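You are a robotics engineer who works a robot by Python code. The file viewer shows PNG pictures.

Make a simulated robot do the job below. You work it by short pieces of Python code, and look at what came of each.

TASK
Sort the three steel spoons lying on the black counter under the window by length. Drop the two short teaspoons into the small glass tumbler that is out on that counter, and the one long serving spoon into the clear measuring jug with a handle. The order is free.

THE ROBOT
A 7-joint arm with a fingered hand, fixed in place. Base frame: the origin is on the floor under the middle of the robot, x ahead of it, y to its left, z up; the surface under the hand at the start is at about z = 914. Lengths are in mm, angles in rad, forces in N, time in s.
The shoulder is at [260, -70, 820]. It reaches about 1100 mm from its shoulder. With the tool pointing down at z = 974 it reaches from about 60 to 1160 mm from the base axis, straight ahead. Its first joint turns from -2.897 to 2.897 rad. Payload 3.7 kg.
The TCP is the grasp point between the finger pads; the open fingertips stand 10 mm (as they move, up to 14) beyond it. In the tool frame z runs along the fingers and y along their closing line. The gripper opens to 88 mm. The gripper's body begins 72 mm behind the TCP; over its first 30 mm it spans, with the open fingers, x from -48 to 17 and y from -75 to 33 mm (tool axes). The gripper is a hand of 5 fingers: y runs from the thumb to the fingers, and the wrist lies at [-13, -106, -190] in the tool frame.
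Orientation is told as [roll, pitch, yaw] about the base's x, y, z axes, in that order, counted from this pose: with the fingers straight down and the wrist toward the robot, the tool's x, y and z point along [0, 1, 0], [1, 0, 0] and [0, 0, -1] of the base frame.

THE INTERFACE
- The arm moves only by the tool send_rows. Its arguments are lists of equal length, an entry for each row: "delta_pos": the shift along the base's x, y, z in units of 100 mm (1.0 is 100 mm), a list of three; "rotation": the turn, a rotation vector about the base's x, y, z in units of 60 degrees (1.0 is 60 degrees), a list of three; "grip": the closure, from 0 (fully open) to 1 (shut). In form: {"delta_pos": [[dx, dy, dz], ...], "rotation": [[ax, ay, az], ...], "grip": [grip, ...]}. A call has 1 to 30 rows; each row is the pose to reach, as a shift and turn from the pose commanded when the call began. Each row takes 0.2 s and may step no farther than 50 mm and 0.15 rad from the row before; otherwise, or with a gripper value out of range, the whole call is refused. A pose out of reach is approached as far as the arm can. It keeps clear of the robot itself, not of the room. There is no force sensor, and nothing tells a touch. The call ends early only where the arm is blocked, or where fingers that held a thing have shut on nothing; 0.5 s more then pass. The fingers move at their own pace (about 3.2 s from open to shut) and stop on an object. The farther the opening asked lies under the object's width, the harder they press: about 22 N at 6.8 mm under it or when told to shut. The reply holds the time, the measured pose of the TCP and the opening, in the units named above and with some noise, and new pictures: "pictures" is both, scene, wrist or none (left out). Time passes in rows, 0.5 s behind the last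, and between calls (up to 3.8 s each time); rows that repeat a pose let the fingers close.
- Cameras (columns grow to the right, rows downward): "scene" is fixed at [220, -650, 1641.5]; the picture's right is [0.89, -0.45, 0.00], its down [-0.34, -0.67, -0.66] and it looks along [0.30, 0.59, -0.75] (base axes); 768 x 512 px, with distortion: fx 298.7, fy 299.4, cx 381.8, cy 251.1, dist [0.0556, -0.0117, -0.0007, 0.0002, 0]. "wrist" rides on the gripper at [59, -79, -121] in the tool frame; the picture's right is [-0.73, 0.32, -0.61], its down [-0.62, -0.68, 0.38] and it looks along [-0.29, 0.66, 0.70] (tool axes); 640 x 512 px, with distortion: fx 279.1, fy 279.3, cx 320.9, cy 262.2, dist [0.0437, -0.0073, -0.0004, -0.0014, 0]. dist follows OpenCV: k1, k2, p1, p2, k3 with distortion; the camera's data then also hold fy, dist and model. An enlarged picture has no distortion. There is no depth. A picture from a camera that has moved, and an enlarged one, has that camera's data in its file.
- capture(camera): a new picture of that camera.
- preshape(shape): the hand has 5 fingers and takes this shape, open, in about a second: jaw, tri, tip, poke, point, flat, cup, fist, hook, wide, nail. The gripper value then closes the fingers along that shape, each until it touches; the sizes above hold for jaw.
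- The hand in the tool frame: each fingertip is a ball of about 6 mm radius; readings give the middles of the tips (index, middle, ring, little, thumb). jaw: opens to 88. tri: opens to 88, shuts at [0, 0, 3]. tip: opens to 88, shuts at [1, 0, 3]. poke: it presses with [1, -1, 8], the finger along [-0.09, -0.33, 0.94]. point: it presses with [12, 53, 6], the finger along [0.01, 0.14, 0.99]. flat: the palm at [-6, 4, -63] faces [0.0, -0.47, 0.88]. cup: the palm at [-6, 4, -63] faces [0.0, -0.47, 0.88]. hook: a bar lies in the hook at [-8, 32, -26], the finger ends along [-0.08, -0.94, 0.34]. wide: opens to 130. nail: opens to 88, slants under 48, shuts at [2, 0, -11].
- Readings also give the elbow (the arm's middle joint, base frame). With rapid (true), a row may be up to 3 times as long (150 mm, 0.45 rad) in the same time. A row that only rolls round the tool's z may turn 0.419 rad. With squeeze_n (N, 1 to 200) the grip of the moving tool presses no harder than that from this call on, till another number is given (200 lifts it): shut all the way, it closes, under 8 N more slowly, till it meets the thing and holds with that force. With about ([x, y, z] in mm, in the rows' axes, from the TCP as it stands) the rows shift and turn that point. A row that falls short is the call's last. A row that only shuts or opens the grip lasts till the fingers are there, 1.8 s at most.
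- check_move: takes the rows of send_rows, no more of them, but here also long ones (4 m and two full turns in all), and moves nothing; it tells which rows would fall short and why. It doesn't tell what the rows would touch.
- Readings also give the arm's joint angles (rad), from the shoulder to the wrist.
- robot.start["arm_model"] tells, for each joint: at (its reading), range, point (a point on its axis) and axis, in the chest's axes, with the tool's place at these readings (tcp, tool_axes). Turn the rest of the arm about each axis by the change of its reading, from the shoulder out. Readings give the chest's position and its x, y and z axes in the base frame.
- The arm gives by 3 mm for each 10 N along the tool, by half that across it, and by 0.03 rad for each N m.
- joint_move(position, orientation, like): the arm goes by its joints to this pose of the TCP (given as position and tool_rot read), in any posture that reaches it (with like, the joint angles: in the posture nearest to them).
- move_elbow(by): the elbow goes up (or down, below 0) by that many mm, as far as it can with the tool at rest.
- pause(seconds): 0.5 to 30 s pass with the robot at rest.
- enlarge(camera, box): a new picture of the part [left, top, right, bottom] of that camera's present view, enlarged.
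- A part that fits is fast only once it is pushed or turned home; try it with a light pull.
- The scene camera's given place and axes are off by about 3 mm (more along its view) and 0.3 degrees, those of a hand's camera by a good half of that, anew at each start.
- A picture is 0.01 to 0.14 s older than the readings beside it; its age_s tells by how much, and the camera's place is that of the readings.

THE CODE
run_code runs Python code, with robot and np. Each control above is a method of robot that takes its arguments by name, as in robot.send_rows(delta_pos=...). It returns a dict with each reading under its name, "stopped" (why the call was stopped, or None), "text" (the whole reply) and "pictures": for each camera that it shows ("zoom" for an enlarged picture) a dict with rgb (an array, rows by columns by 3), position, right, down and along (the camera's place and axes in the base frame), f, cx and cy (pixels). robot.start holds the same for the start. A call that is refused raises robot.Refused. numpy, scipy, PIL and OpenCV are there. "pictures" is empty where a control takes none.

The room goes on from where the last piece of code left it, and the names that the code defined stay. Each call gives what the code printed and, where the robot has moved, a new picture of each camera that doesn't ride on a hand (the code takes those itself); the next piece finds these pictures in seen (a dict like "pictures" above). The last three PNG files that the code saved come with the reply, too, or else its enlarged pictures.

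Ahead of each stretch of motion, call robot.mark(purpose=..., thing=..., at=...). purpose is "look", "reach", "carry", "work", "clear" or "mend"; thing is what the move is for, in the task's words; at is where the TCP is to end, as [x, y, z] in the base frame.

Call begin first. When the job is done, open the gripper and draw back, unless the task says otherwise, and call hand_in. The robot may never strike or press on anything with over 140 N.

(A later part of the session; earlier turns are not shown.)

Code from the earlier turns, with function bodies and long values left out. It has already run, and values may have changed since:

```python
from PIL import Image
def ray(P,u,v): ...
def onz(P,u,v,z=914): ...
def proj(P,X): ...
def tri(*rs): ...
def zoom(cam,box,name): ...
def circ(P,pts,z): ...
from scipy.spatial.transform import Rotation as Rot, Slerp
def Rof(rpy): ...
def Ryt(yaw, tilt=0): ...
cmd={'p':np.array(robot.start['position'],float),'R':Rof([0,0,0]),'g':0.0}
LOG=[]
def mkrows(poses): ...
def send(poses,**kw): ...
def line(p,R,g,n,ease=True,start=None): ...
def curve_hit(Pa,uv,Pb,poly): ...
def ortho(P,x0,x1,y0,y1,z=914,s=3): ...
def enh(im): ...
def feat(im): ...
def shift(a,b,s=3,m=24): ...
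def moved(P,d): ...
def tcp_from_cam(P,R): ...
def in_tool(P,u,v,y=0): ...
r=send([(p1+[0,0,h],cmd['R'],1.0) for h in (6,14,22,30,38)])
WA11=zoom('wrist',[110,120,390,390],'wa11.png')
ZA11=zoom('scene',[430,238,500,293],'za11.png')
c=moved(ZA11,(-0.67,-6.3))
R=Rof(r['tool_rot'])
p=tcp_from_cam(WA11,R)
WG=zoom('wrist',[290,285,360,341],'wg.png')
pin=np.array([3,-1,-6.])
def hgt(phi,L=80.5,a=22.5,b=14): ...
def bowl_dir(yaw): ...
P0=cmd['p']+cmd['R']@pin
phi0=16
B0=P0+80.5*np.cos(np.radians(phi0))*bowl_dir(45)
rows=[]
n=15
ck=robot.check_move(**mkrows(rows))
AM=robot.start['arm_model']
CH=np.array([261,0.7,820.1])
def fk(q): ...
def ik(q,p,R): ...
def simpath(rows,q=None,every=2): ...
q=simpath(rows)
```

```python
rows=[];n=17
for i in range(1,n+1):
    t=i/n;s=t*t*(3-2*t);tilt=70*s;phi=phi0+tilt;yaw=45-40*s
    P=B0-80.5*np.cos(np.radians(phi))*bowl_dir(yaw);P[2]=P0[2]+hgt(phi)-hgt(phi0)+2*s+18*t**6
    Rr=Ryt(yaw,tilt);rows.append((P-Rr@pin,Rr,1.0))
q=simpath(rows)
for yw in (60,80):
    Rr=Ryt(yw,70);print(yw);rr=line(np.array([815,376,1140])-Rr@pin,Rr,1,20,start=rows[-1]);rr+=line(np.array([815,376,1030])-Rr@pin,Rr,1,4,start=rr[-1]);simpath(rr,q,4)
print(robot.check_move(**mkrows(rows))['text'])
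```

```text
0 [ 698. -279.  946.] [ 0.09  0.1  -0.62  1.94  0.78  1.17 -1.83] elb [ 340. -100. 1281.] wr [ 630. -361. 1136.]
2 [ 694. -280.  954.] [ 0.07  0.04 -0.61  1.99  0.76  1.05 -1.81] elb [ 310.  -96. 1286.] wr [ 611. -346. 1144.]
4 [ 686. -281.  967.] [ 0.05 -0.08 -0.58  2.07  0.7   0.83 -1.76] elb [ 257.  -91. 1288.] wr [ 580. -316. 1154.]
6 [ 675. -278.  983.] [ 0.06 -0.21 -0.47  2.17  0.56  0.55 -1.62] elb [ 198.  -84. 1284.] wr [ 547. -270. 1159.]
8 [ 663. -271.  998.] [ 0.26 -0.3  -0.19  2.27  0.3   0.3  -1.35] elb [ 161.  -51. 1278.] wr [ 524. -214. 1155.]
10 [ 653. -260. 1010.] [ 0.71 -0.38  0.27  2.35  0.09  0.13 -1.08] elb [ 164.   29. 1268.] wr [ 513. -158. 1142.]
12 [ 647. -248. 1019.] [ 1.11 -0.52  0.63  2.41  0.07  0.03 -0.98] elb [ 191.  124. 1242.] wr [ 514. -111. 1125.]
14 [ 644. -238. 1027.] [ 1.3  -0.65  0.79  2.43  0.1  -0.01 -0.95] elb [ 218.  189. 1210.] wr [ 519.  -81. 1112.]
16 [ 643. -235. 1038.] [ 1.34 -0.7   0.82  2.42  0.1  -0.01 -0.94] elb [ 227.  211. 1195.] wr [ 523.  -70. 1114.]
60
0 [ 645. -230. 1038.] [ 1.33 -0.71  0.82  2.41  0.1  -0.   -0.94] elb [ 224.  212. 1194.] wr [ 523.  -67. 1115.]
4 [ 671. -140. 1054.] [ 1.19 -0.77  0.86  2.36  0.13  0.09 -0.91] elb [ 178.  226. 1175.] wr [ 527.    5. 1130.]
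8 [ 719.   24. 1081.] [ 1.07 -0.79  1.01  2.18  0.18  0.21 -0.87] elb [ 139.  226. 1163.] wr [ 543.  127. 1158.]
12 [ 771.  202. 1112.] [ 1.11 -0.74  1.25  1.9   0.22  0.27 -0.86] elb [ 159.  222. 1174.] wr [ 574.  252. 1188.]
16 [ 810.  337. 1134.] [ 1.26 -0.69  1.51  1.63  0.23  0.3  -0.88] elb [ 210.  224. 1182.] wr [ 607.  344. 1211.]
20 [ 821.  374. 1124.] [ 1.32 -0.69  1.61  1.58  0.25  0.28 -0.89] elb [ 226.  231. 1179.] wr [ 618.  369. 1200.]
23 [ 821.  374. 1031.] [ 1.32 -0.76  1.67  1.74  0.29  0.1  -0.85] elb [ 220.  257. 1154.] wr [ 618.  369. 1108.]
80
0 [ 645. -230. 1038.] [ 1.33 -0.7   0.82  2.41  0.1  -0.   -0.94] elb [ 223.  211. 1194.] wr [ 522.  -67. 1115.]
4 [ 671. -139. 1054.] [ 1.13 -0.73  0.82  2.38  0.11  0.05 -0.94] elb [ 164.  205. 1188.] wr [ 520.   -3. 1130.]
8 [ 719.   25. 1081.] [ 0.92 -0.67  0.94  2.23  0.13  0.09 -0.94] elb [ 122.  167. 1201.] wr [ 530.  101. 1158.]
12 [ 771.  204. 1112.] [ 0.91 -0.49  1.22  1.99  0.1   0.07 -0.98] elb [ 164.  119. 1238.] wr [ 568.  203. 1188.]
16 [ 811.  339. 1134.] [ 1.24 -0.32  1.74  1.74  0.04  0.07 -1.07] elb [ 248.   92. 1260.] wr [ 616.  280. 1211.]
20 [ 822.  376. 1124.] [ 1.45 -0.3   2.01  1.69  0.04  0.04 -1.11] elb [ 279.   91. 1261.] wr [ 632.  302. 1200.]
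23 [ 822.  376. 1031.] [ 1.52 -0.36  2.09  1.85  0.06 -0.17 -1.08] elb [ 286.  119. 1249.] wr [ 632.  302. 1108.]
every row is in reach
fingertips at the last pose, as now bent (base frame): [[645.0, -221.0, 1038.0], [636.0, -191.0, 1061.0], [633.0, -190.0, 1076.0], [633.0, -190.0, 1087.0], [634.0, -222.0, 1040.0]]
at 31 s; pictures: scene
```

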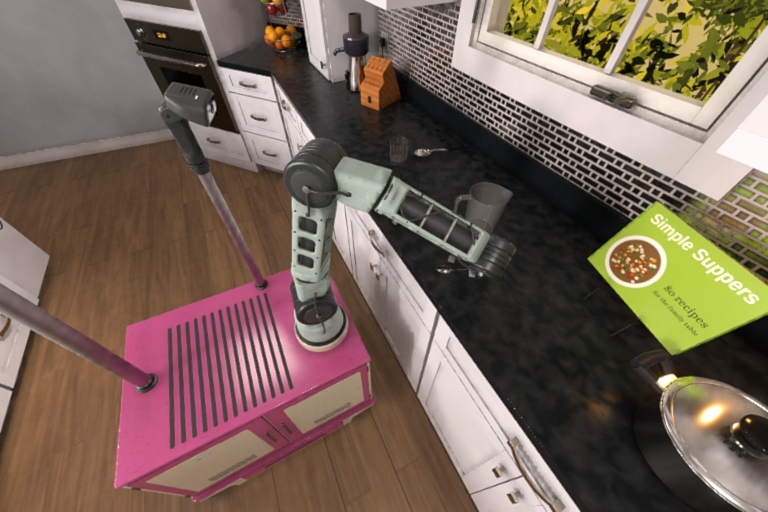

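```python
prev=robot.start
for L in LOG:
    q=prev['joint angles']
    for p,R_,g in line(L['position'],Rof(L['tool_rot']),0,10,start=(np.array(prev['position']),Rof(prev['tool_rot']))): q=ik(q,p,R_)
    if np.abs(np.array(L['joint angles'])-prev['joint angles']).max()>0.1: print(q.round(2),L['joint angles'])
    prev=L
for yw1,T,yw2 in [(32,55,85),(30,62,85)]:
    print('---',yw1,T,yw2)
    rows=[];n=15
    for i in range(1,n+1):
        t=i/n;s=t*t*(3-2*t);tilt=T*s;phi=phi0+tilt;yaw=45+(yw1-45)*s
        P=B0-80.5*np.cos(np.radians(phi))*bowl_dir(yaw);P[2]=P0[2]+hgt(phi)-hgt(phi0)+2*s+18*t**6
        Rr=Ryt(yaw,tilt);rows.append((P-Rr@pin,Rr,1.0))
    q=simpath(rows,every=4)
    Rr=Ryt(yw2,T);rr=line(np.array([815,376,1140])-Rr@pin,Rr,1,20,start=rows[-1]);rr+=line(np.array([815,376,1030])-Rr@pin,Rr,1,4,start=rr[-1]);simpath(rr,q,4)
```

```text
[ 0.06 -0.11 -0.55  2.1   0.62  0.81 -1.26] [0.049, -0.122, -0.559, 2.1, 0.611, 0.813, -1.25]
[ 0.05 -0.05 -0.6   2.19  0.77  0.73 -1.45] [0.044, -0.054, -0.599, 2.185, 0.754, 0.733, -1.435]
[ 0.04 -0.12 -0.55  2.15  0.64  0.76 -1.28] [0.04, -0.126, -0.548, 2.149, 0.63, 0.764, -1.267]
[ 0.03 -0.06 -0.59  2.15  0.73  0.83 -1.49] [0.026, -0.063, -0.592, 2.15, 0.726, 0.826, -1.478]
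[ 0.1   0.15 -0.63  2.    0.83  1.14 -1.91] [0.099, 0.141, -0.62, 1.997, 0.822, 1.14, -1.901]
--- 32 55 85
0 [ 698. -279.  946.] [ 0.09  0.11 -0.62  1.94  0.78  1.17 -1.83] elb [ 340. -101. 1281.] wr [ 631. -361. 1136.]
4 [ 691. -277.  967.] [ 0.05 -0.05 -0.58  2.05  0.73  0.9  -1.85] elb [ 269.  -92. 1288.] wr [ 589. -322. 1154.]
8 [ 675. -267.  996.] [ 0.04 -0.27 -0.44  2.22  0.61  0.46 -1.83] elb [ 170.  -82. 1280.] wr [ 530. -249. 1157.]
12 [ 662. -252. 1019.] [ 0.15 -0.39 -0.23  2.35  0.51  0.13 -1.78] elb [ 121.  -58. 1268.] wr [ 496. -190. 1145.]
14 [ 660. -250. 1031.] [ 0.21 -0.41 -0.17  2.36  0.5   0.11 -1.77] elb [ 115.  -45. 1265.] wr [ 491. -180. 1150.]
0 [ 661. -245. 1032.] [ 0.21 -0.41 -0.16  2.36  0.5   0.12 -1.77] elb [ 115.  -44. 1265.] wr [ 492. -177. 1151.]
4 [ 685. -152. 1048.] [ 0.26 -0.42  0.07  2.33  0.51  0.16 -1.68] elb [ 112.  -25. 1263.] wr [ 508. -107. 1167.]
8 [ 728.   17. 1077.] [ 0.32 -0.37  0.44  2.19  0.5   0.21 -1.54] elb [ 138.   -9. 1269.] wr [ 546.   16. 1196.]
12 [ 776.  200. 1109.] [ 0.58 -0.21  0.99  1.92  0.35  0.25 -1.35] elb [ 216.    2. 1281.] wr [ 601.  151. 1228.]
16 [ 812.  338. 1132.] [ 1.54 -0.2   2.08  1.63  0.4   0.33 -1.42] elb [ 293.   43. 1274.] wr [ 650.  255. 1252.]
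20 [ 822.  376. 1122.] [ 1.7  -0.25  2.24  1.57  0.55  0.34 -1.56] elb [ 311.   67. 1266.] wr [ 665.  284. 1241.]
23 [ 822.  376. 1029.] [ 1.95 -0.24  2.57  1.75  0.76  0.11 -1.82] elb [ 335.   59. 1265.] wr [ 665.  284. 1148.]
--- 30 62 85
0 [ 698. -279.  946.] [ 0.09  0.1  -0.62  1.94  0.78  1.17 -1.83] elb [ 340. -100. 1281.] wr [ 630. -360. 1136.]
4 [ 690. -277.  969.] [ 0.04 -0.07 -0.58  2.06  0.72  0.86 -1.84] elb [ 260.  -91. 1288.] wr [ 583. -316. 1155.]
8 [ 672. -263. 1001.] [ 0.06 -0.31 -0.39  2.26  0.58  0.36 -1.81] elb [ 154.  -78. 1277.] wr [ 520. -233. 1154.]
12 [ 656. -246. 1023.] [ 0.22 -0.42 -0.13  2.41  0.5  -0.   -1.78] elb [ 111.  -42. 1264.] wr [ 485. -165. 1131.]
14 [ 654. -242. 1035.] [ 0.28 -0.44 -0.06  2.42  0.5  -0.03 -1.78] elb [ 106.  -27. 1261.] wr [ 481. -155. 1135.]
0 [ 655. -238. 1036.] [ 0.28 -0.44 -0.05  2.42  0.5  -0.02 -1.78] elb [ 106.  -26. 1261.] wr [ 482. -152. 1136.]
4 [ 680. -146. 1051.] [ 0.33 -0.46  0.17  2.38  0.55  0.03 -1.73] elb [ 102.   -7. 1257.] wr [ 496.  -85. 1151.]
8 [ 725.   21. 1079.] [ 0.4  -0.41  0.53  2.24  0.59  0.09 -1.65] elb [ 125.   11. 1262.] wr [ 532.   32. 1180.]
12 [ 774.  202. 1110.] [ 0.66 -0.28  1.05  1.97  0.54  0.14 -1.56] elb [ 198.   26. 1275.] wr [ 586.  159. 1210.]
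16 [ 812.  339. 1133.] [ 1.37 -0.22  1.9   1.69  0.54  0.2  -1.6 ] elb [ 276.   54. 1272.] wr [ 636.  257. 1234.]
20 [ 822.  376. 1123.] [ 1.6  -0.25  2.16  1.64  0.65  0.2  -1.73] elb [ 299.   69. 1267.] wr [ 651.  285. 1223.]
23 [ 822.  376. 1030.] [ 2.13 -0.21  2.82  1.81  0.72 -0.07 -1.89] elb [ 344.   41. 1268.] wr [ 651.  285. 1130.]
at 31 s; pictures: none, as the robot has not moved
```

```python
RNG=np.array(AM['range'])
def run(rows,q=None):
    q=np.array(LOG[-1]['joint angles'] if q is None else q,float);Q=[q]
    for p,R,g in rows: q=ik(q,p,R);Q.append(q)
    return np.array(Q)
def score(Q): return round(float(np.linalg.norm(np.diff(Q,axis=0),axis=1).sum()),2),round(float(np.minimum(Q-RNG[:,0],RNG[:,1]-Q).min()),2),round(float(np.abs(np.diff(Q,axis=0)).max()),2)
def arcA(yw1,T,n=13):
    rows=[]
    for i in range(1,n+1):
        t=i/n;s=t*t*(3-2*t);tilt=T*s;phi=phi0+tilt;yaw=45+(yw1-45)*s
        P=B0-80.5*np.cos(np.radians(phi))*bowl_dir(yaw);P[2]=P0[2]+hgt(phi)-hgt(phi0)+2*s+18*t**6
        Rr=Ryt(yaw,tilt);rows.append((P-Rr@pin,Rr,1.0))
    return rows
for yw1 in (30,35,40,45):
  for T in (58,):
    rows=arcA(yw1,T)
    for yw2 in (75,85,95,105,115):
        Rr=Ryt(yw2,T);rr=line(np.array([815,376,1140])-Rr@pin,Rr,1,20,start=rows[-1]);rr+=line(np.array([815,376,1030])-Rr@pin,Rr,1,4,start=rr[-1])
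        Q=run(rows+rr);print(yw1,T,yw2,score(Q),Q[-1])
```

```text
30 58 75 (4.56, 0.18, 0.15) [ 1.52 -0.39  2.06  1.75  0.6   0.09 -1.46]
30 58 85 (5.42, -0.09, 0.28) [ 2.01 -0.23  2.66  1.78  0.78  0.04 -1.88]
30 58 95 (4.05, 0.18, 0.18) [-0.12  0.24  0.65  1.78 -0.24  0.03 -1.13]
30 58 105 (4.18, 0.18, 0.22) [-0.36  0.22  0.29  1.77  1.35  0.29 -2.75]
30 58 115 (4.53, 0.13, 0.16) [-0.82  0.25 -0.32  1.74  1.45  0.63 -2.87]
35 58 75 (4.64, 0.18, 0.16) [ 1.52 -0.39  2.05  1.75  0.67  0.1  -1.53]
35 58 85 (5.49, -0.08, 0.29) [ 2.   -0.23  2.64  1.78  0.83  0.04 -1.93]
35 58 95 (3.95, 0.18, 0.18) [-0.13  0.24  0.63  1.78 -0.15  0.03 -1.22]
35 58 105 (3.86, 0.18, 0.22) [-0.36  0.22  0.29  1.77  1.34  0.29 -2.75]
35 58 115 (4.02, 0.14, 0.14) [-0.75  0.24 -0.24  1.74  1.44  0.61 -2.87]
40 58 75 (4.83, 0.19, 0.17) [ 1.51 -0.4   2.04  1.75  0.73  0.1  -1.57]
40 58 85 (5.69, -0.07, 0.32) [ 1.99 -0.23  2.64  1.78  0.85  0.04 -1.95]
40 58 95 (3.96, 0.19, 0.17) [-0.14  0.24  0.62  1.78 -0.04  0.03 -1.32]
40 58 105 (3.75, 0.19, 0.22) [-0.36  0.22  0.29  1.77  1.34  0.29 -2.75]
40 58 115 (3.73, 0.14, 0.14) [-0.69  0.24 -0.16  1.74  1.42  0.59 -2.86]
45 58 75 (5.07, 0.2, 0.19) [ 1.51 -0.4   2.03  1.75  0.75  0.1  -1.59]
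45 58 85 (5.96, -0.08, 0.35) [ 2.   -0.23  2.64  1.78  0.83  0.04 -1.93]
45 58 95 (4.04, 0.2, 0.16) [-0.15  0.24  0.61  1.78  0.07  0.03 -1.43]
45 58 105 (3.78, 0.2, 0.22) [-0.36  0.22  0.29  1.77  1.34  0.29 -2.75]
45 58 115 (3.61, 0.15, 0.15) [-0.63  0.24 -0.09  1.74  1.4   0.58 -2.86]
at 31 s; pictures: none, as the robot has not moved
```

```python
r=send(arcA(38,58),squeeze_n=9)
WA12=zoom('wrist',[110,170,390,440],'wa12.png')
ZA12=zoom('scene',[420,215,510,293],'za12.png')
WG=zoom('wrist',[290,285,360,341],'wg.png')
```

```text
t: 33.7
position: [658.3, -242.3, 1035.0]
tool_rot: [-1.013, -0.001, 0.659]
finger_gap: 0.0
shape: nail
fingertips: [[3.6, 4.7, -9.9], [-6.9, -1.9, -48.8], [-20.8, -4.5, -55.2], [-30.9, -4.8, -58.8], [1.7, -6.6, -12.7]]
joint angles: [0.023, -0.452, -0.312, 2.377, 0.618, 0.089, -2.0]
elbow: [90.8, -78.7, 1256.7]
joints allow a turn about the tool's z of: [0.873, -3.142]
chest position: [260.9, 0.8, 820.2]
chest axes: [[1.0, 0.0, -0.0007], [0.0, 1.0, 0.0004], [0.0007, -0.0004, 1.0]]
stopped None cmd [ 659.81 -244.5  1032.71]
at 34 s; pictures: scene, wa12.png, za12.png, wg.png
```

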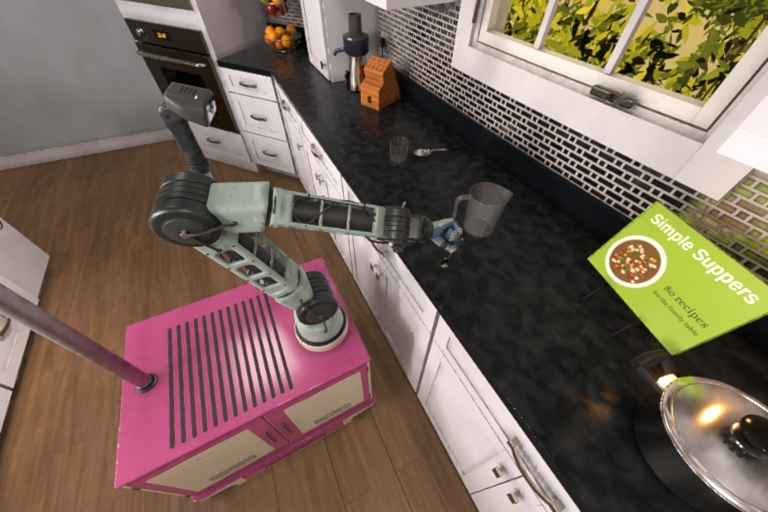

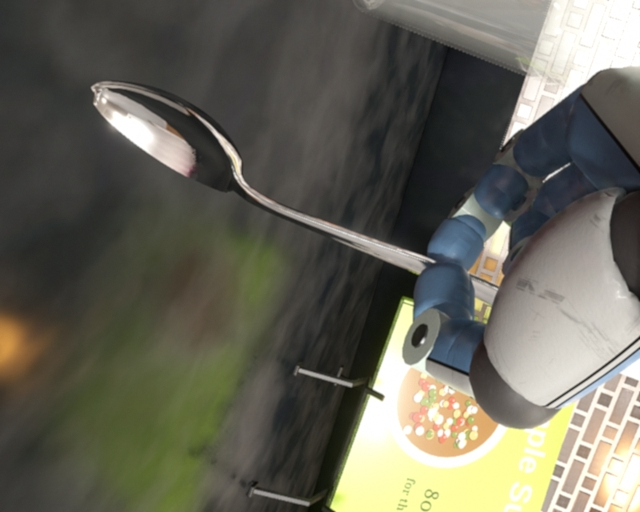

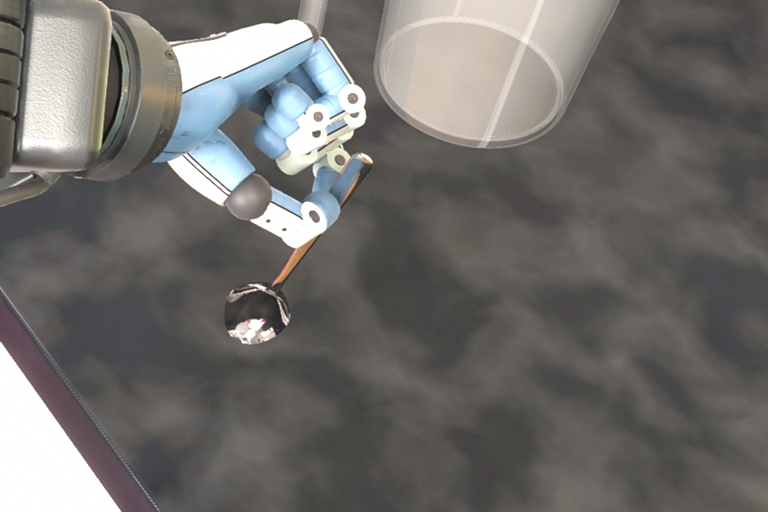

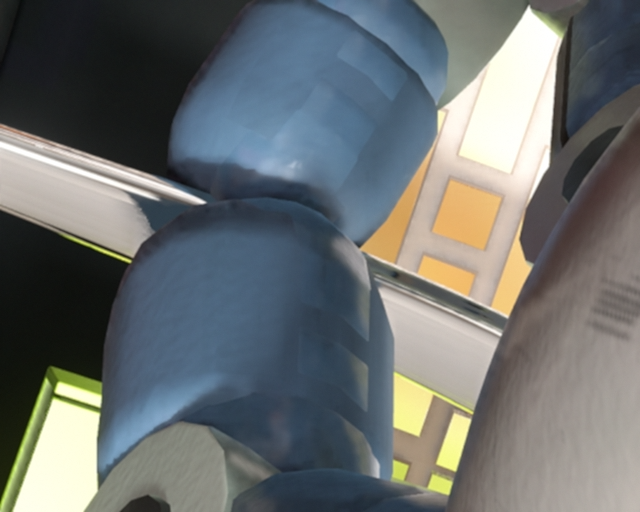

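```python
c=moved(ZA12,(-0.67,-6.0))
R=Rof(r['tool_rot']);p=tcp_from_cam(WA12,R)
for n,a,b in [('tip',(93,91),(246,330)),('neck',(240,185),(276,287))]:
    X,e=tri(ray(WA12,*a),ray(c,*b));print(n,X,e,R.T@(X-p))
bowl_t=np.array([80,-6,15.])
TUM=np.array([818,380.])
Rr=Ryt(100,62);tgt=np.array([*TUM,1005+23+25])-Rr@bowl_t
rr=line(tgt,Rr,1,22)
p0=cmd['p'].copy()
rows=[]
for i,(p,R_,g) in enumerate(rr):
    t=min(1,(i+1)/14);p=p.copy();p[2]=p0[2]+(tgt[2]-p0[2])*t*t*(3-2*t);rows.append((p,R_,g))
Q=run(rows);print(tgt,score(Q),Q[-1])
print('min dist of hand pts to jug handle/rim',min(np.linalg.norm((p+R_@np.array(h))-np.array([780,-85,1045])) for p,R_,g in rows for h in ([0,0,8],[20,55,-30],[100,0,25],[20,55,-109])))
ck=robot.check_move(**mkrows(rows));print(ck['text'])
if 'every row is in reach' in ck['text']:
    r=send(rows,pictures='wrist');W13=r['pictures']['wrist'];Image.fromarray(W13['rgb']).save('w13.png')
    Z13=zoom('scene',[350,80,470,170],'z13.png')
```

```text
tip [ 642.1  -220.06  934.9 ] [2.2918555072237377, 2.2918555072236657] [99.7   1.85 28.34]
neck [ 642.61 -231.73  979.92] [0.5959359921707215, 0.5959359921708444] [56.45 -4.85 12.6 ]
[ 840.9   390.13 1130.68] (1.58, 0.19, 0.06) [-0.32  0.21  0.39  1.56  0.59  0.25 -1.98]
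min dist of hand pts to jug handle/rim 78.78044470676177
every row is in reach
fingertips at the last pose, as now bent (base frame): [[829.0, 394.0, 1133.0], [801.0, 383.0, 1160.0], [802.0, 381.0, 1176.0], [804.0, 380.0, 1186.0], [830.0, 383.0, 1135.0]]
t: 38.9
position: [839.4, 391.1, 1129.7]
tool_rot: [-1.083, -0.005, 1.743]
finger_gap: 0.0
shape: nail
fingertips: [[3.2, 4.6, -10.6], [-6.9, -1.9, -48.8], [-20.8, -4.5, -55.2], [-30.9, -4.8, -58.8], [1.7, -6.6, -12.7]]
joint angles: [-0.281, 0.218, 0.443, 1.564, 0.532, 0.239, -1.925]
elbow: [387.5, -16.0, 1266.5]
joints allow a turn about the tool's z of: [6.283, -2.443]
chest position: [260.7, 0.7, 819.0]
chest axes: [[1.0, 0.0, -0.0011], [0.0, 1.0, -0.0002], [0.0011, 0.0002, 1.0]]
stopped None cmd [ 840.9   390.13 1130.68]
at 39 s; pictures: scene, w13.png, z13.png
```

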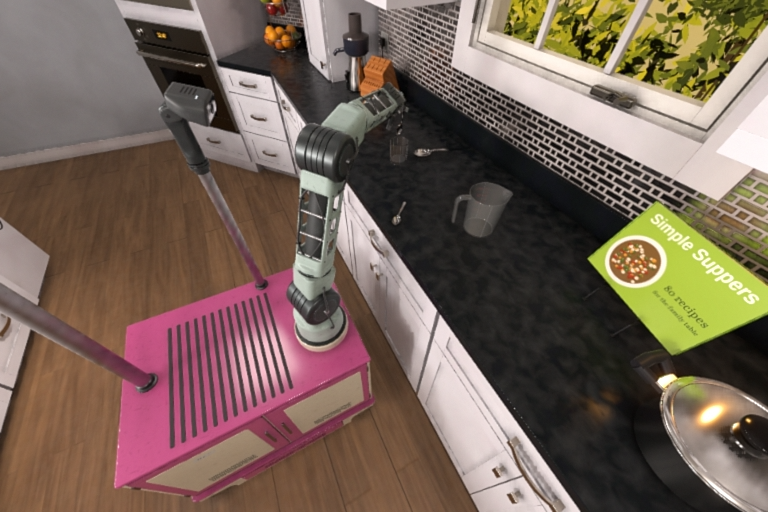

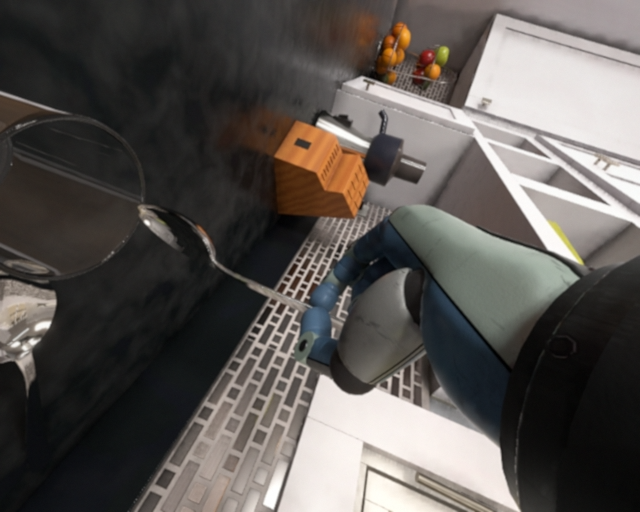

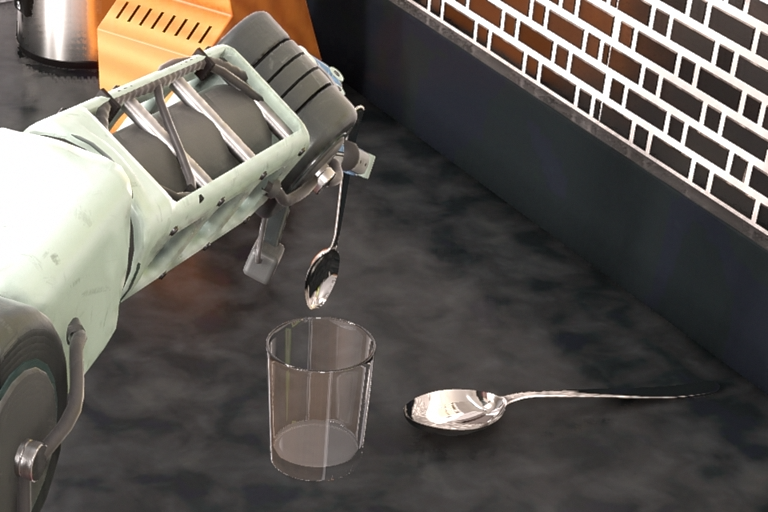

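```python
WT=zoom('wrist',[0,100,240,292],'wt.png')
WC=zoom('wrist',[0,265,150,512],'wc.png')
ZC=zoom('scene',[406,132,466,172],'zc.png')
```

```text
at 39 s; pictures: wt.png, wc.png, zc.png
```

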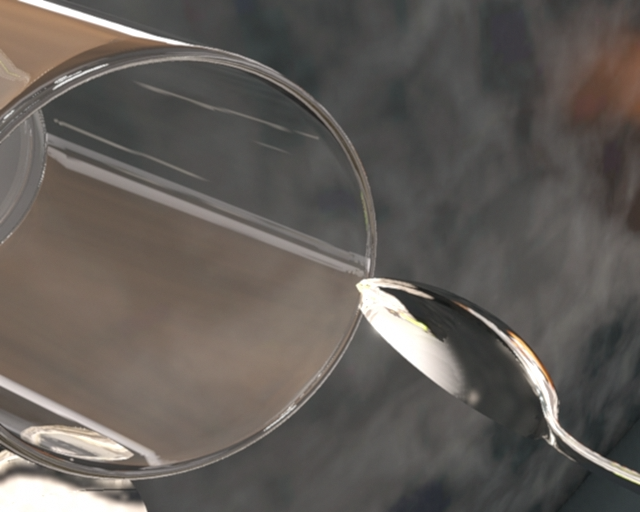

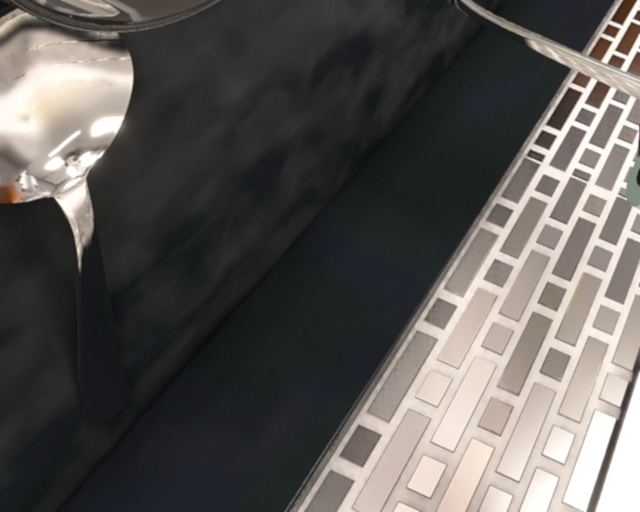

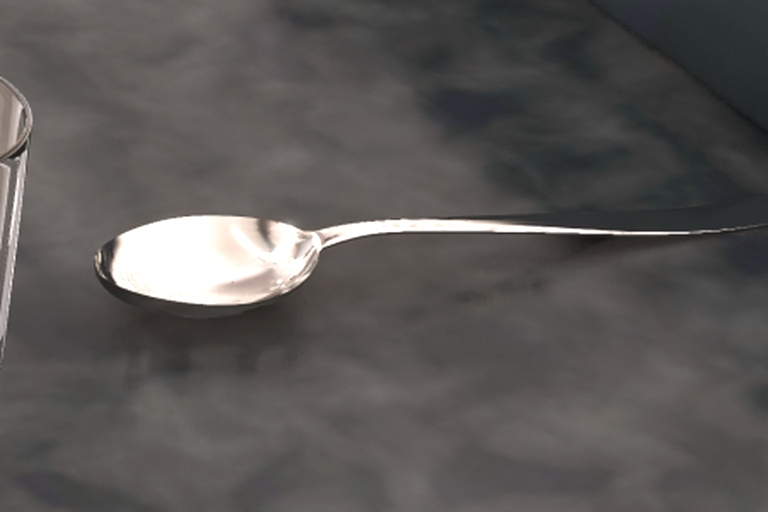

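```python
tw=[(0,118),(60,73),(130,50),(200,45),(260,63),(320,105),(360,160),(377,230),(372,285),(345,355),(300,411),(240,453),(170,476),(100,479),(40,465)]
for z in (1000,1005,1010): print(z,circ(WT,tw,z))
R=Rof(r['tool_rot']);p=tcp_from_cam(WT,R)
c13=moved(Z13,(-1,-7))
for n,a,b in [('tip',(358,287),(311,308)),('neck',(552,430),(333,249))]:
    X,e=tri(ray(WT,*a),ray(c13,*b));print(n,X,e,R.T@(X-p))
print('C neck',tri(ray(WC,70,188),ray(c13,506,400)))
print('C end',tri(ray(WC,103,426),ray(c13,722,387)))
print('back',onz(WC,62,511),onz(WC,300,235),onz(WC,480,28))
```

```text
1000 (array([822.48, 388.45,  42.28]), np.float64(0.7196894552985285))
1005 (array([818.74, 384.85,  40.7 ]), np.float64(0.6929550765300974))
1010 (array([815.01, 381.25,  39.13]), np.float64(0.666220698221828))
tip [ 819.17  399.51 1022.68] [0.880944738014, 0.8809447380140726] [104.73  10.1   32.57]
neck [ 829.4   391.42 1069.21] [2.1220328010160414, 2.122032801016295] [59.51  0.61 18.42]
C neck (array([975.69, 362.74, 929.14]), [1.496560105860769, 1.4965601058612832])
C end (array([1157.22,  323.86,  914.15]), [1.9262946376705905, 1.9262946376709351])
back [1192.14  293.54  914.  ] [1186.84  452.89  914.  ] [1181.59  690.28  914.  ]
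at 39 s; pictures: none, as the robot has not moved
```

```python
TUM=np.array([818.7,384.5]);tip_t=np.array([103,7,31.])
Rr=Ryt(100,56);tgt=np.array([811,387,933])-Rr@tip_t;print(tgt)
robot.mark(purpose='carry',thing='first short teaspoon',at=tgt.tolist())
r=send(line(tgt,Rr,1.0,8))
WT2=zoom('wrist',[40,100,400,388],'wt2.png')
Z14=zoom('scene',[370,110,445,170],'z14.png')
for yb in (136,):
    rr=line(tgt+[-10,-5,75],Ryt(100,50),0.55,4);rr+=line([677,94,960],Ryt(yb),0.76,14,start=rr[-1]);rr+=line([677,94,908],Ryt(yb),0.76,4,start=rr[-1])
    simpath(rr,every=3)
```

```text
[ 843.63  385.65 1035.73]
t: 40.8
position: [840.6, 386.5, 1037.4]
tool_rot: [-0.977, -0.003, 1.743]
finger_gap: 0.0
shape: nail
fingertips: [[3.2, 4.6, -10.6], [-6.9, -1.9, -48.8], [-20.8, -4.5, -55.2], [-30.9, -4.8, -58.8], [3.0, -8.7, -11.5]]
joint angles: [-0.15, 0.284, 0.592, 1.688, 0.627, 0.161, -2.03]
elbow: [418.7, -24.6, 1257.6]
joints allow a turn about the tool's z of: [6.283, -2.618]
chest position: [260.7, 0.6, 819.0]
chest axes: [[1.0, 0.0, -0.0011], [0.0, 1.0, -0.0001], [0.0011, 0.0001, 1.0]]
stopped None cmd [ 843.63  385.65 1035.73]
0 [ 842.  385. 1047.] [-0.18  0.28  0.55  1.66  0.61  0.21 -1.99] elb [ 415.  -19. 1260.] wr [ 714.  255. 1166.]
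3 [ 834.  381. 1111.] [-0.32  0.23  0.36  1.51  0.45  0.46 -1.73] elb [ 394.   -8. 1265.] wr [ 717.  252. 1242.]
6 [ 815.  347. 1093.] [-0.23  0.2   0.4   1.56  0.56  0.6  -1.85] elb [ 383.  -24. 1270.] wr [ 720.  218. 1241.]
9 [ 772.  268. 1051.] [-0.09  0.15  0.39  1.65  0.65  0.95 -2.01] elb [ 366.  -43. 1276.] wr [ 733.  147. 1228.]
12 [ 723.  178. 1004.] [ 0.01  0.14  0.34  1.73  0.61  1.3  -2.13] elb [ 365.  -56. 1277.] wr [ 750.   80. 1197.]
15 [686. 110. 968.] [ 0.07  0.16  0.31  1.8   0.51  1.51 -2.22] elb [ 374.  -63. 1275.] wr [ 760.   38. 1160.]
18 [677.  94. 952.] [ 0.08  0.17  0.31  1.83  0.48  1.53 -2.25] elb [ 379.  -65. 1274.] wr [ 762.   29. 1142.]
21 [677.  94. 908.] [ 0.07  0.21  0.31  1.9   0.48  1.44 -2.3 ] elb [ 395.  -66. 1269.] wr [ 762.   29. 1098.]
at 41 s; pictures: scene, wt2.png, z14.png
```

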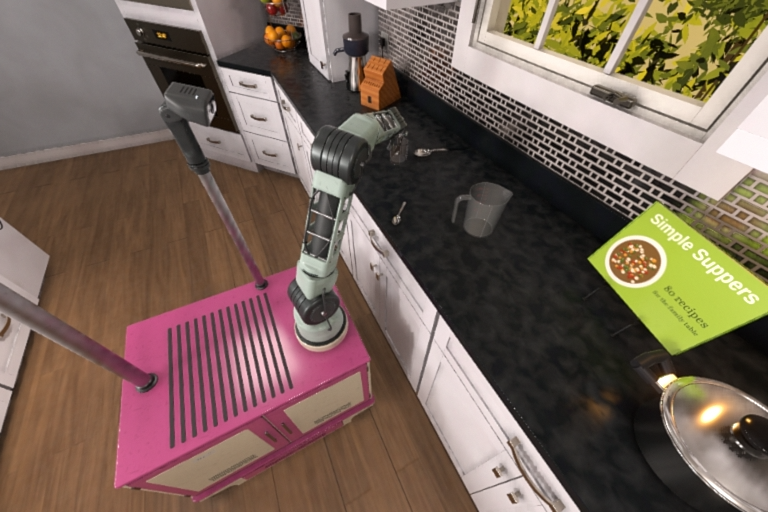

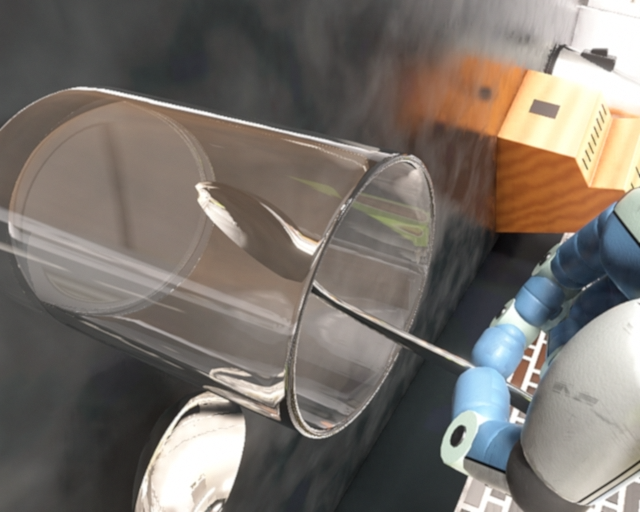

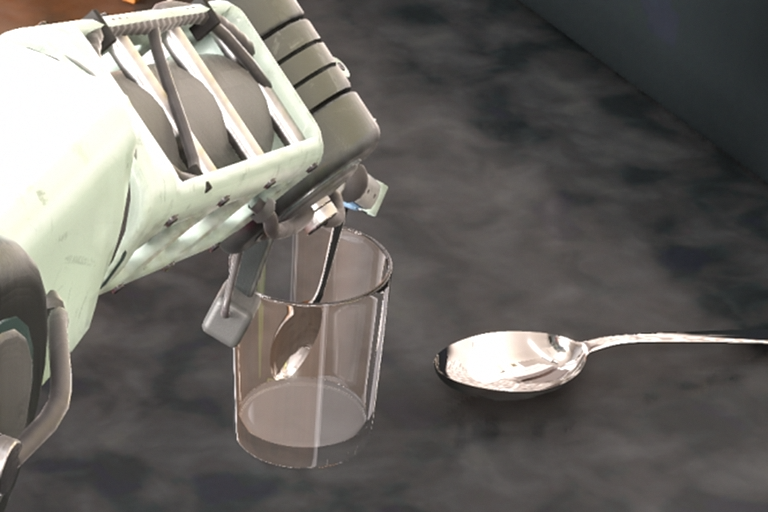

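```python
c14=moved(Z14,(-3.5,-12));print('tip',tri(ray(WT2,196,186),ray(c14,278,378)))
print('C tip',tri(ray(WT2,215,392),ray(c14,434,362)),'neck',tri(ray(WC,70,188),ray(c14,586,347)),'end',tri(ray(WC,103,426),ray(moved(Z13,(-3.5,-12)),722,387)))
WC2=zoom('wrist',[90,310,250,512],'wc2.png')
robot.mark(purpose='clear',thing='first short teaspoon',at=(cmd['p']+[-10,-5,75]).tolist())
r=send([(cmd['p'],cmd['R'],0.55)])
WT3=zoom('wrist',[40,100,400,388],'wt3.png')
Z15=zoom('scene',[370,110,445,170],'z15.png')
```

```text
tip (array([808.89, 395.91, 939.36]), [0.7761891363244775, 0.7761891363242016])
C tip (array([895.48, 385.12, 933.72]), [1.903502222370213, 1.903502222370407]) neck (array([972.63, 361.83, 932.67]), [0.6560687571783407, 0.6560687571787377]) end (array([1154.75,  323.93,  916.64]), [0.7710129680995564, 0.7710129680994008])
t: 42.5
position: [840.4, 386.7, 1037.6]
tool_rot: [-0.977, -0.003, 1.743]
finger_gap: 39.5
shape: nail
fingertips: [[0.3, 25.3, -10.1], [-6.5, -3.0, -39.7], [-20.9, -6.8, -46.9], [-31.0, -6.8, -53.9], [-1.1, -25.7, -10.8]]
joint angles: [-0.152, 0.284, 0.59, 1.688, 0.627, 0.162, -2.03]
elbow: [418.7, -24.6, 1257.6]
joints allow a turn about the tool's z of: [6.283, -2.618]
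chest position: [260.7, 0.6, 819.0]
chest axes: [[1.0, 0.0, -0.0011], [0.0, 1.0, -0.0002], [0.0011, 0.0002, 1.0]]
stopped None cmd [ 843.63  385.65 1035.73]
at 43 s; pictures: scene, wc2.png, wt3.png, z15.png
```

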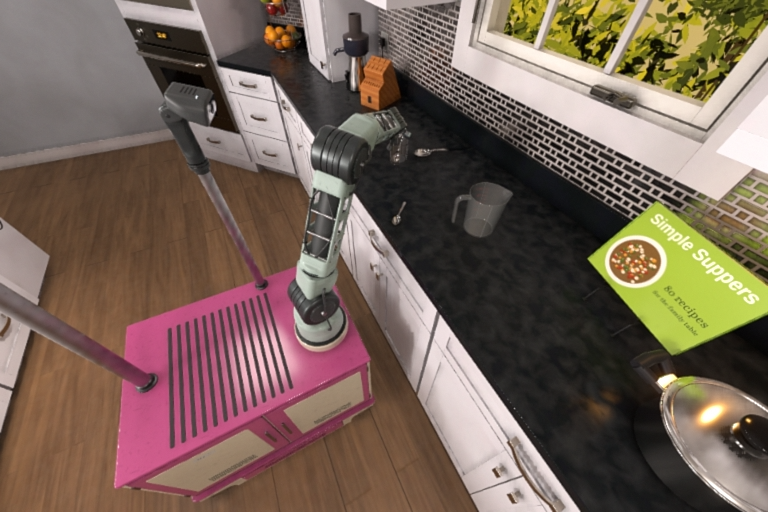

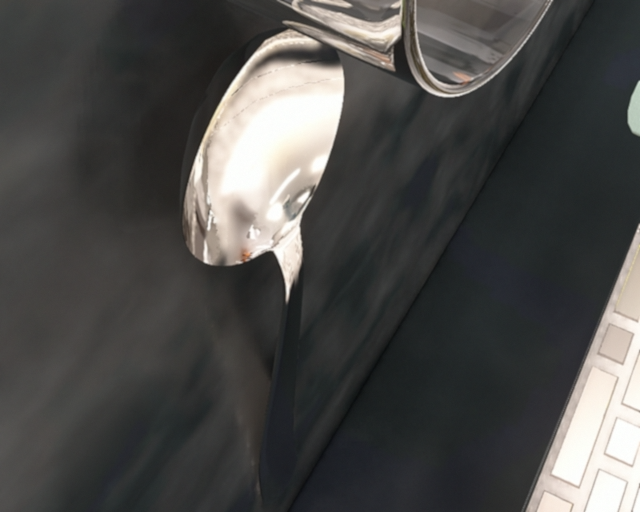

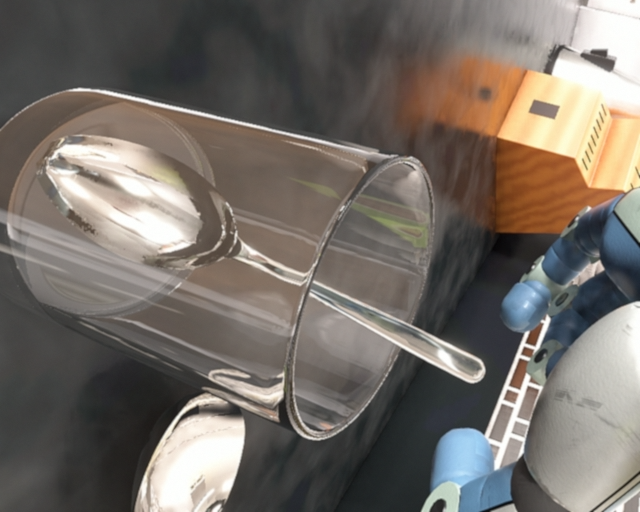

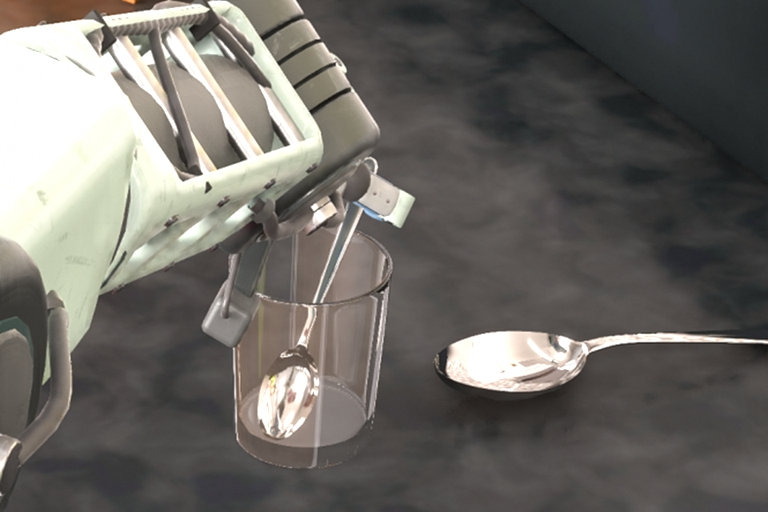

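```python
print('A handle end',tri(ray(WT3,484,372),ray(moved(Z15,(-3.5,-12)),372,158)))
def bez(ctrl,R,g,n,r0=0.0,r1=1.0):
    from math import comb
    C=[cmd['p']]+[np.array(c,float) for c in ctrl];k=len(C)-1
    sl=Slerp([0,1],Rot.from_matrix([cmd['R'],R]));out=[]
    for i in range(1,n+1):
        t=i/n;s=0.5*t*t*(3-2*t)+0.5*np.sin(t*np.pi/2)
        u=np.clip((t-r0)/(r1-r0),0,1);u=u*u*(3-2*u)
        out.append((sum(comb(k,j)*s**j*(1-s)**(k-j)*C[j] for j in range(k+1)),sl(u).as_matrix(),g(t) if callable(g) else g))
    return out
gB=np.array([680,96.]);yawB=136
robot.mark(purpose='reach',thing='second short teaspoon',at=[680,96,908])
rows=bez([cmd['p']+[-25,-20,110],[700,120,1080],[*gB,955]],Ryt(yawB),lambda t:0.55 if t<0.4 else 0.76,17,r0=0.1,r1=0.95)
print(np.array([x[0] for x in rows]).round());print(score(run(rows)))
ck=robot.check_move(**mkrows(rows));print(ck['text'])
if 'every row is in reach' in ck['text']:
    r=send(rows,pictures='wrist',squeeze_n=200);W16=r['pictures']['wrist'];Image.fromarray(W16['rgb']).save('w16.png')
    WB=zoom('wrist',[100,170,380,400],'wb.png')
    ZB2=zoom('scene',[370,193,430,233],'zb2.png')
```

```text
A handle end (array([ 866.78,  414.52, 1034.5 ]), [1.6752946931054549, 1.6752946931055084])
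[[ 839.  381. 1051.]
 [ 832.  371. 1066.]
 [ 822.  356. 1078.]
 [ 810.  335. 1087.]
 [ 796.  309. 1091.]
 [ 780.  280. 1091.]
 [ 763.  248. 1085.]
 [ 746.  216. 1075.]
 [ 731.  187. 1061.]
 [ 717.  160. 1045.]
 [ 705.  139. 1027.]
 [ 696.  122. 1009.]
 [ 689.  110.  992.]
 [ 685.  103.  977.]
 [ 682.   98.  965.]
 [ 680.   97.  958.]
 [ 680.   96.  955.]]
(1.65, 0.48, 0.16)
every row is in reach
fingertips at the last pose, as now bent (base frame): [[660.0, 115.0, 967.0], [686.0, 100.0, 996.0], [698.0, 108.0, 1003.0], [706.0, 115.0, 1010.0], [698.0, 79.0, 967.0]]
t: 46.3
position: [677.9, 97.3, 955.8]
tool_rot: [0.004, -0.002, 2.372]
finger_gap: 20.4
shape: nail
fingertips: [[1.8, 16.5, -9.9], [-6.5, -3.0, -39.7], [-20.9, -6.8, -46.9], [-30.0, -7.2, -52.3], [0.5, -17.1, -10.9]]
joint angles: [0.175, 0.178, 0.431, 1.82, 0.469, 1.531, -2.218]
elbow: [380.9, -76.1, 1272.3]
joints allow a turn about the tool's z of: [2.793, -1.222]
chest position: [260.7, 0.3, 819.0]
chest axes: [[1.0, 0.0, -0.0011], [0.0, 1.0, 0.0002], [0.0011, -0.0002, 1.0]]
stopped None cmd [680.  96. 955.]
at 46 s; pictures: scene, w16.png, wb.png, zb2.png
```

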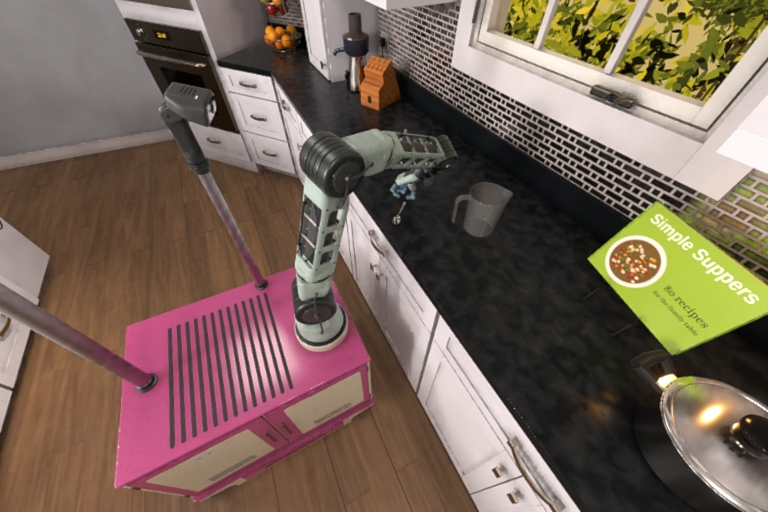

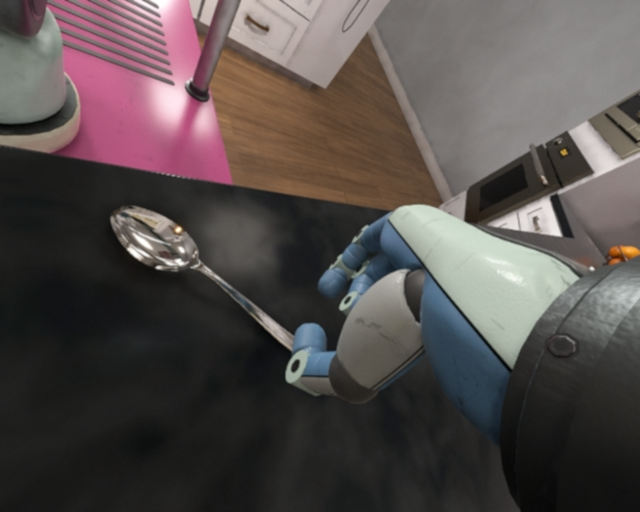

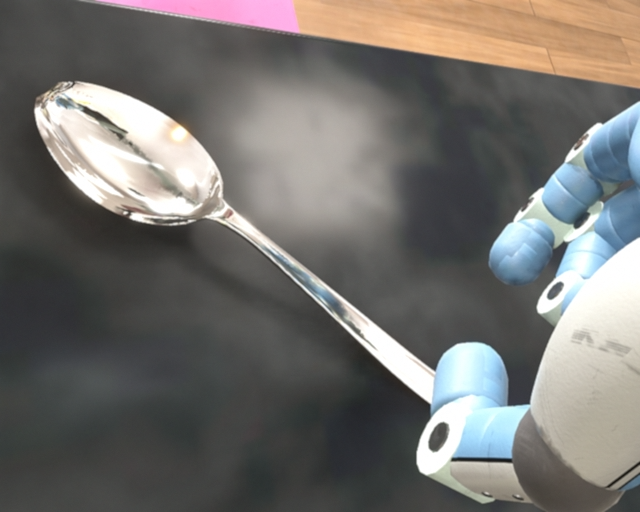

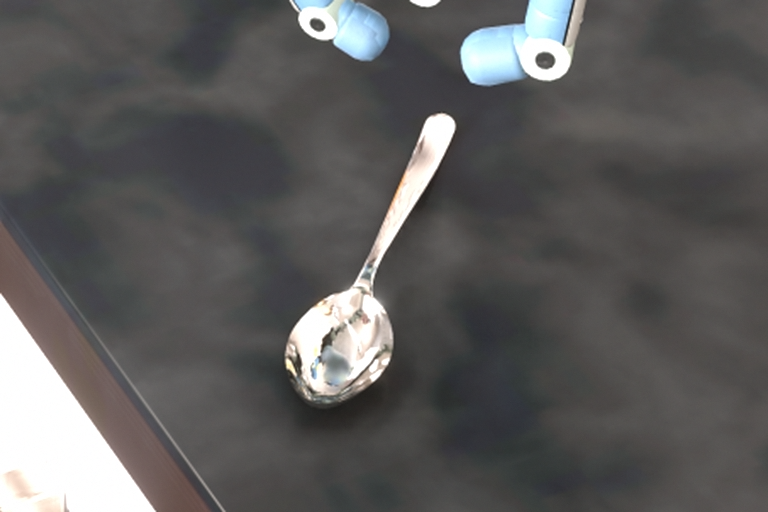

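```python
tipB=onz(WB,48,92,926);print(tipB)
for uv,z in [((217,207),926),((262,242),924.5),((320,291),921),((370,337),918.5),((420,379),917)]:
    X=onz(WB,*uv,z);print(X,np.linalg.norm((X-tipB)[:2]))
cB=moved(ZB2,(-1.5,-9))
for uv,z in [((318,402),926),((364,287),926),((400,208),921),((425,160),917),((443,114),916)]:
    X=onz(cB,*uv,z);print('s',X,np.linalg.norm((X-tipB)[:2]))
R=Rof(r['tool_rot']);p=tcp_from_cam(WB,R);print(p)
for t in (r['fingertips'][0],r['fingertips'][4]): print(proj(cB,p+R@np.array(t)),proj(WB,p+R@np.array(t)))
```

```text
[604.83  19.97 926.  ]
[634.17  52.37 926.  ] 43.713766489187655
[643.61  62.47 924.5 ] 57.535424829944716
[657.45  76.99 921.  ] 77.5926813790281
[671.75  90.03 918.5 ] 96.88908245040213
[686.16 103.66 917.  ] 116.70581706584721
s [603.38  17.27 926.  ] 3.060247512818826
s [637.07  52.6  926.  ] 45.87112772106048
s [665.6   82.57 921.  ] 87.25099743781713
s [685.07 102.06 917.  ] 114.79507011020236
s [700.87 119.1  916.  ] 138.02669386386006
[679.51  97.57 955.12]
[[366.89  35.03]] [[514.53 259.03]]
[[483.7   51.93]] [[474.61 376.89]]
at 46 s; pictures: none, as the robot has not moved
```

```python
p1=np.array([678.3,94.8,907.0]);RB=Ryt(135.6)
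rows=line(p1,RB,0.78,5)+[(p1,RB,1.0)]
r=send(rows[:-1])
WF=zoom('wrist',[260,250,380,370],'wf.png')
r=send(rows[-1:],squeeze_n=5)
WF=zoom('wrist',[260,250,380,370],'wf2.png')
if r['finger_gap']>4:
    robot.mark(purpose='carry',thing='second short teaspoon',at=[830,370,1035])
    r=send([(p1+[0,0,h],RB,1.0) for h in (6,14,22,30,38)])
WB2=zoom('wrist',[110,120,390,390],'wb2.png')
ZB3=zoom('scene',[370,188,430,228],'zb3.png')
```

```text
t: 47.8
position: [678.1, 96.5, 908.9]
tool_rot: [0.002, -0.003, 2.372]
finger_gap: 20.4
shape: nail
fingertips: [[1.6, 16.3, -9.6], [-6.5, -3.0, -39.7], [-20.9, -6.8, -46.9], [-30.0, -7.2, -52.3], [0.5, -17.1, -10.9]]
joint angles: [0.173, 0.215, 0.429, 1.892, 0.459, 1.433, -2.26]
elbow: [394.2, -76.4, 1267.2]
joints allow a turn about the tool's z of: [2.793, -1.92]
chest position: [260.6, 0.4, 819.0]
chest axes: [[1.0, 0.0, -0.001], [0.0, 1.0, 0.0002], [0.001, -0.0002, 1.0]]
stopped None cmd [678.3  94.8 907. ]
t: 49.3
position: [678.6, 94.2, 909.4]
tool_rot: [0.002, -0.002, 2.372]
finger_gap: 5.1
shape: nail
fingertips: [[2.8, 6.0, -10.9], [-7.9, -3.0, -43.7], [-20.7, -6.4, -48.5], [-29.9, -7.5, -54.8], [1.4, -10.4, -12.7]]
joint angles: [0.173, 0.215, 0.428, 1.894, 0.459, 1.433, -2.262]
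elbow: [394.2, -76.4, 1267.2]
joints allow a turn about the tool's z of: [2.793, -1.92]
chest position: [260.7, 0.3, 819.0]
chest axes: [[1.0, 0.0, -0.001], [0.0, 1.0, 0.0002], [0.001, -0.0002, 1.0]]
stopped None cmd [678.3  94.8 907. ]
t: 51.3
position: [678.9, 96.9, 946.5]
tool_rot: [0.006, -0.004, 2.363]
finger_gap: 2.1
shape: nail
fingertips: [[2.7, 5.3, -11.0], [-6.8, -2.6, -46.7], [-20.9, -4.9, -53.5], [-30.0, -5.7, -58.2], [2.3, -9.7, -11.5]]
joint angles: [0.176, 0.185, 0.429, 1.836, 0.469, 1.508, -2.222]
elbow: [385.5, -71.8, 1272.0]
joints allow a turn about the tool's z of: [2.793, -1.222]
chest position: [260.7, 0.4, 819.0]
chest axes: [[1.0, 0.0, -0.0011], [0.0, 1.0, 0.0002], [0.0011, -0.0002, 1.0]]
stopped None cmd [678.3  94.8 945. ]
at 51 s; pictures: scene, wf2.png, wb2.png, zb3.png
```

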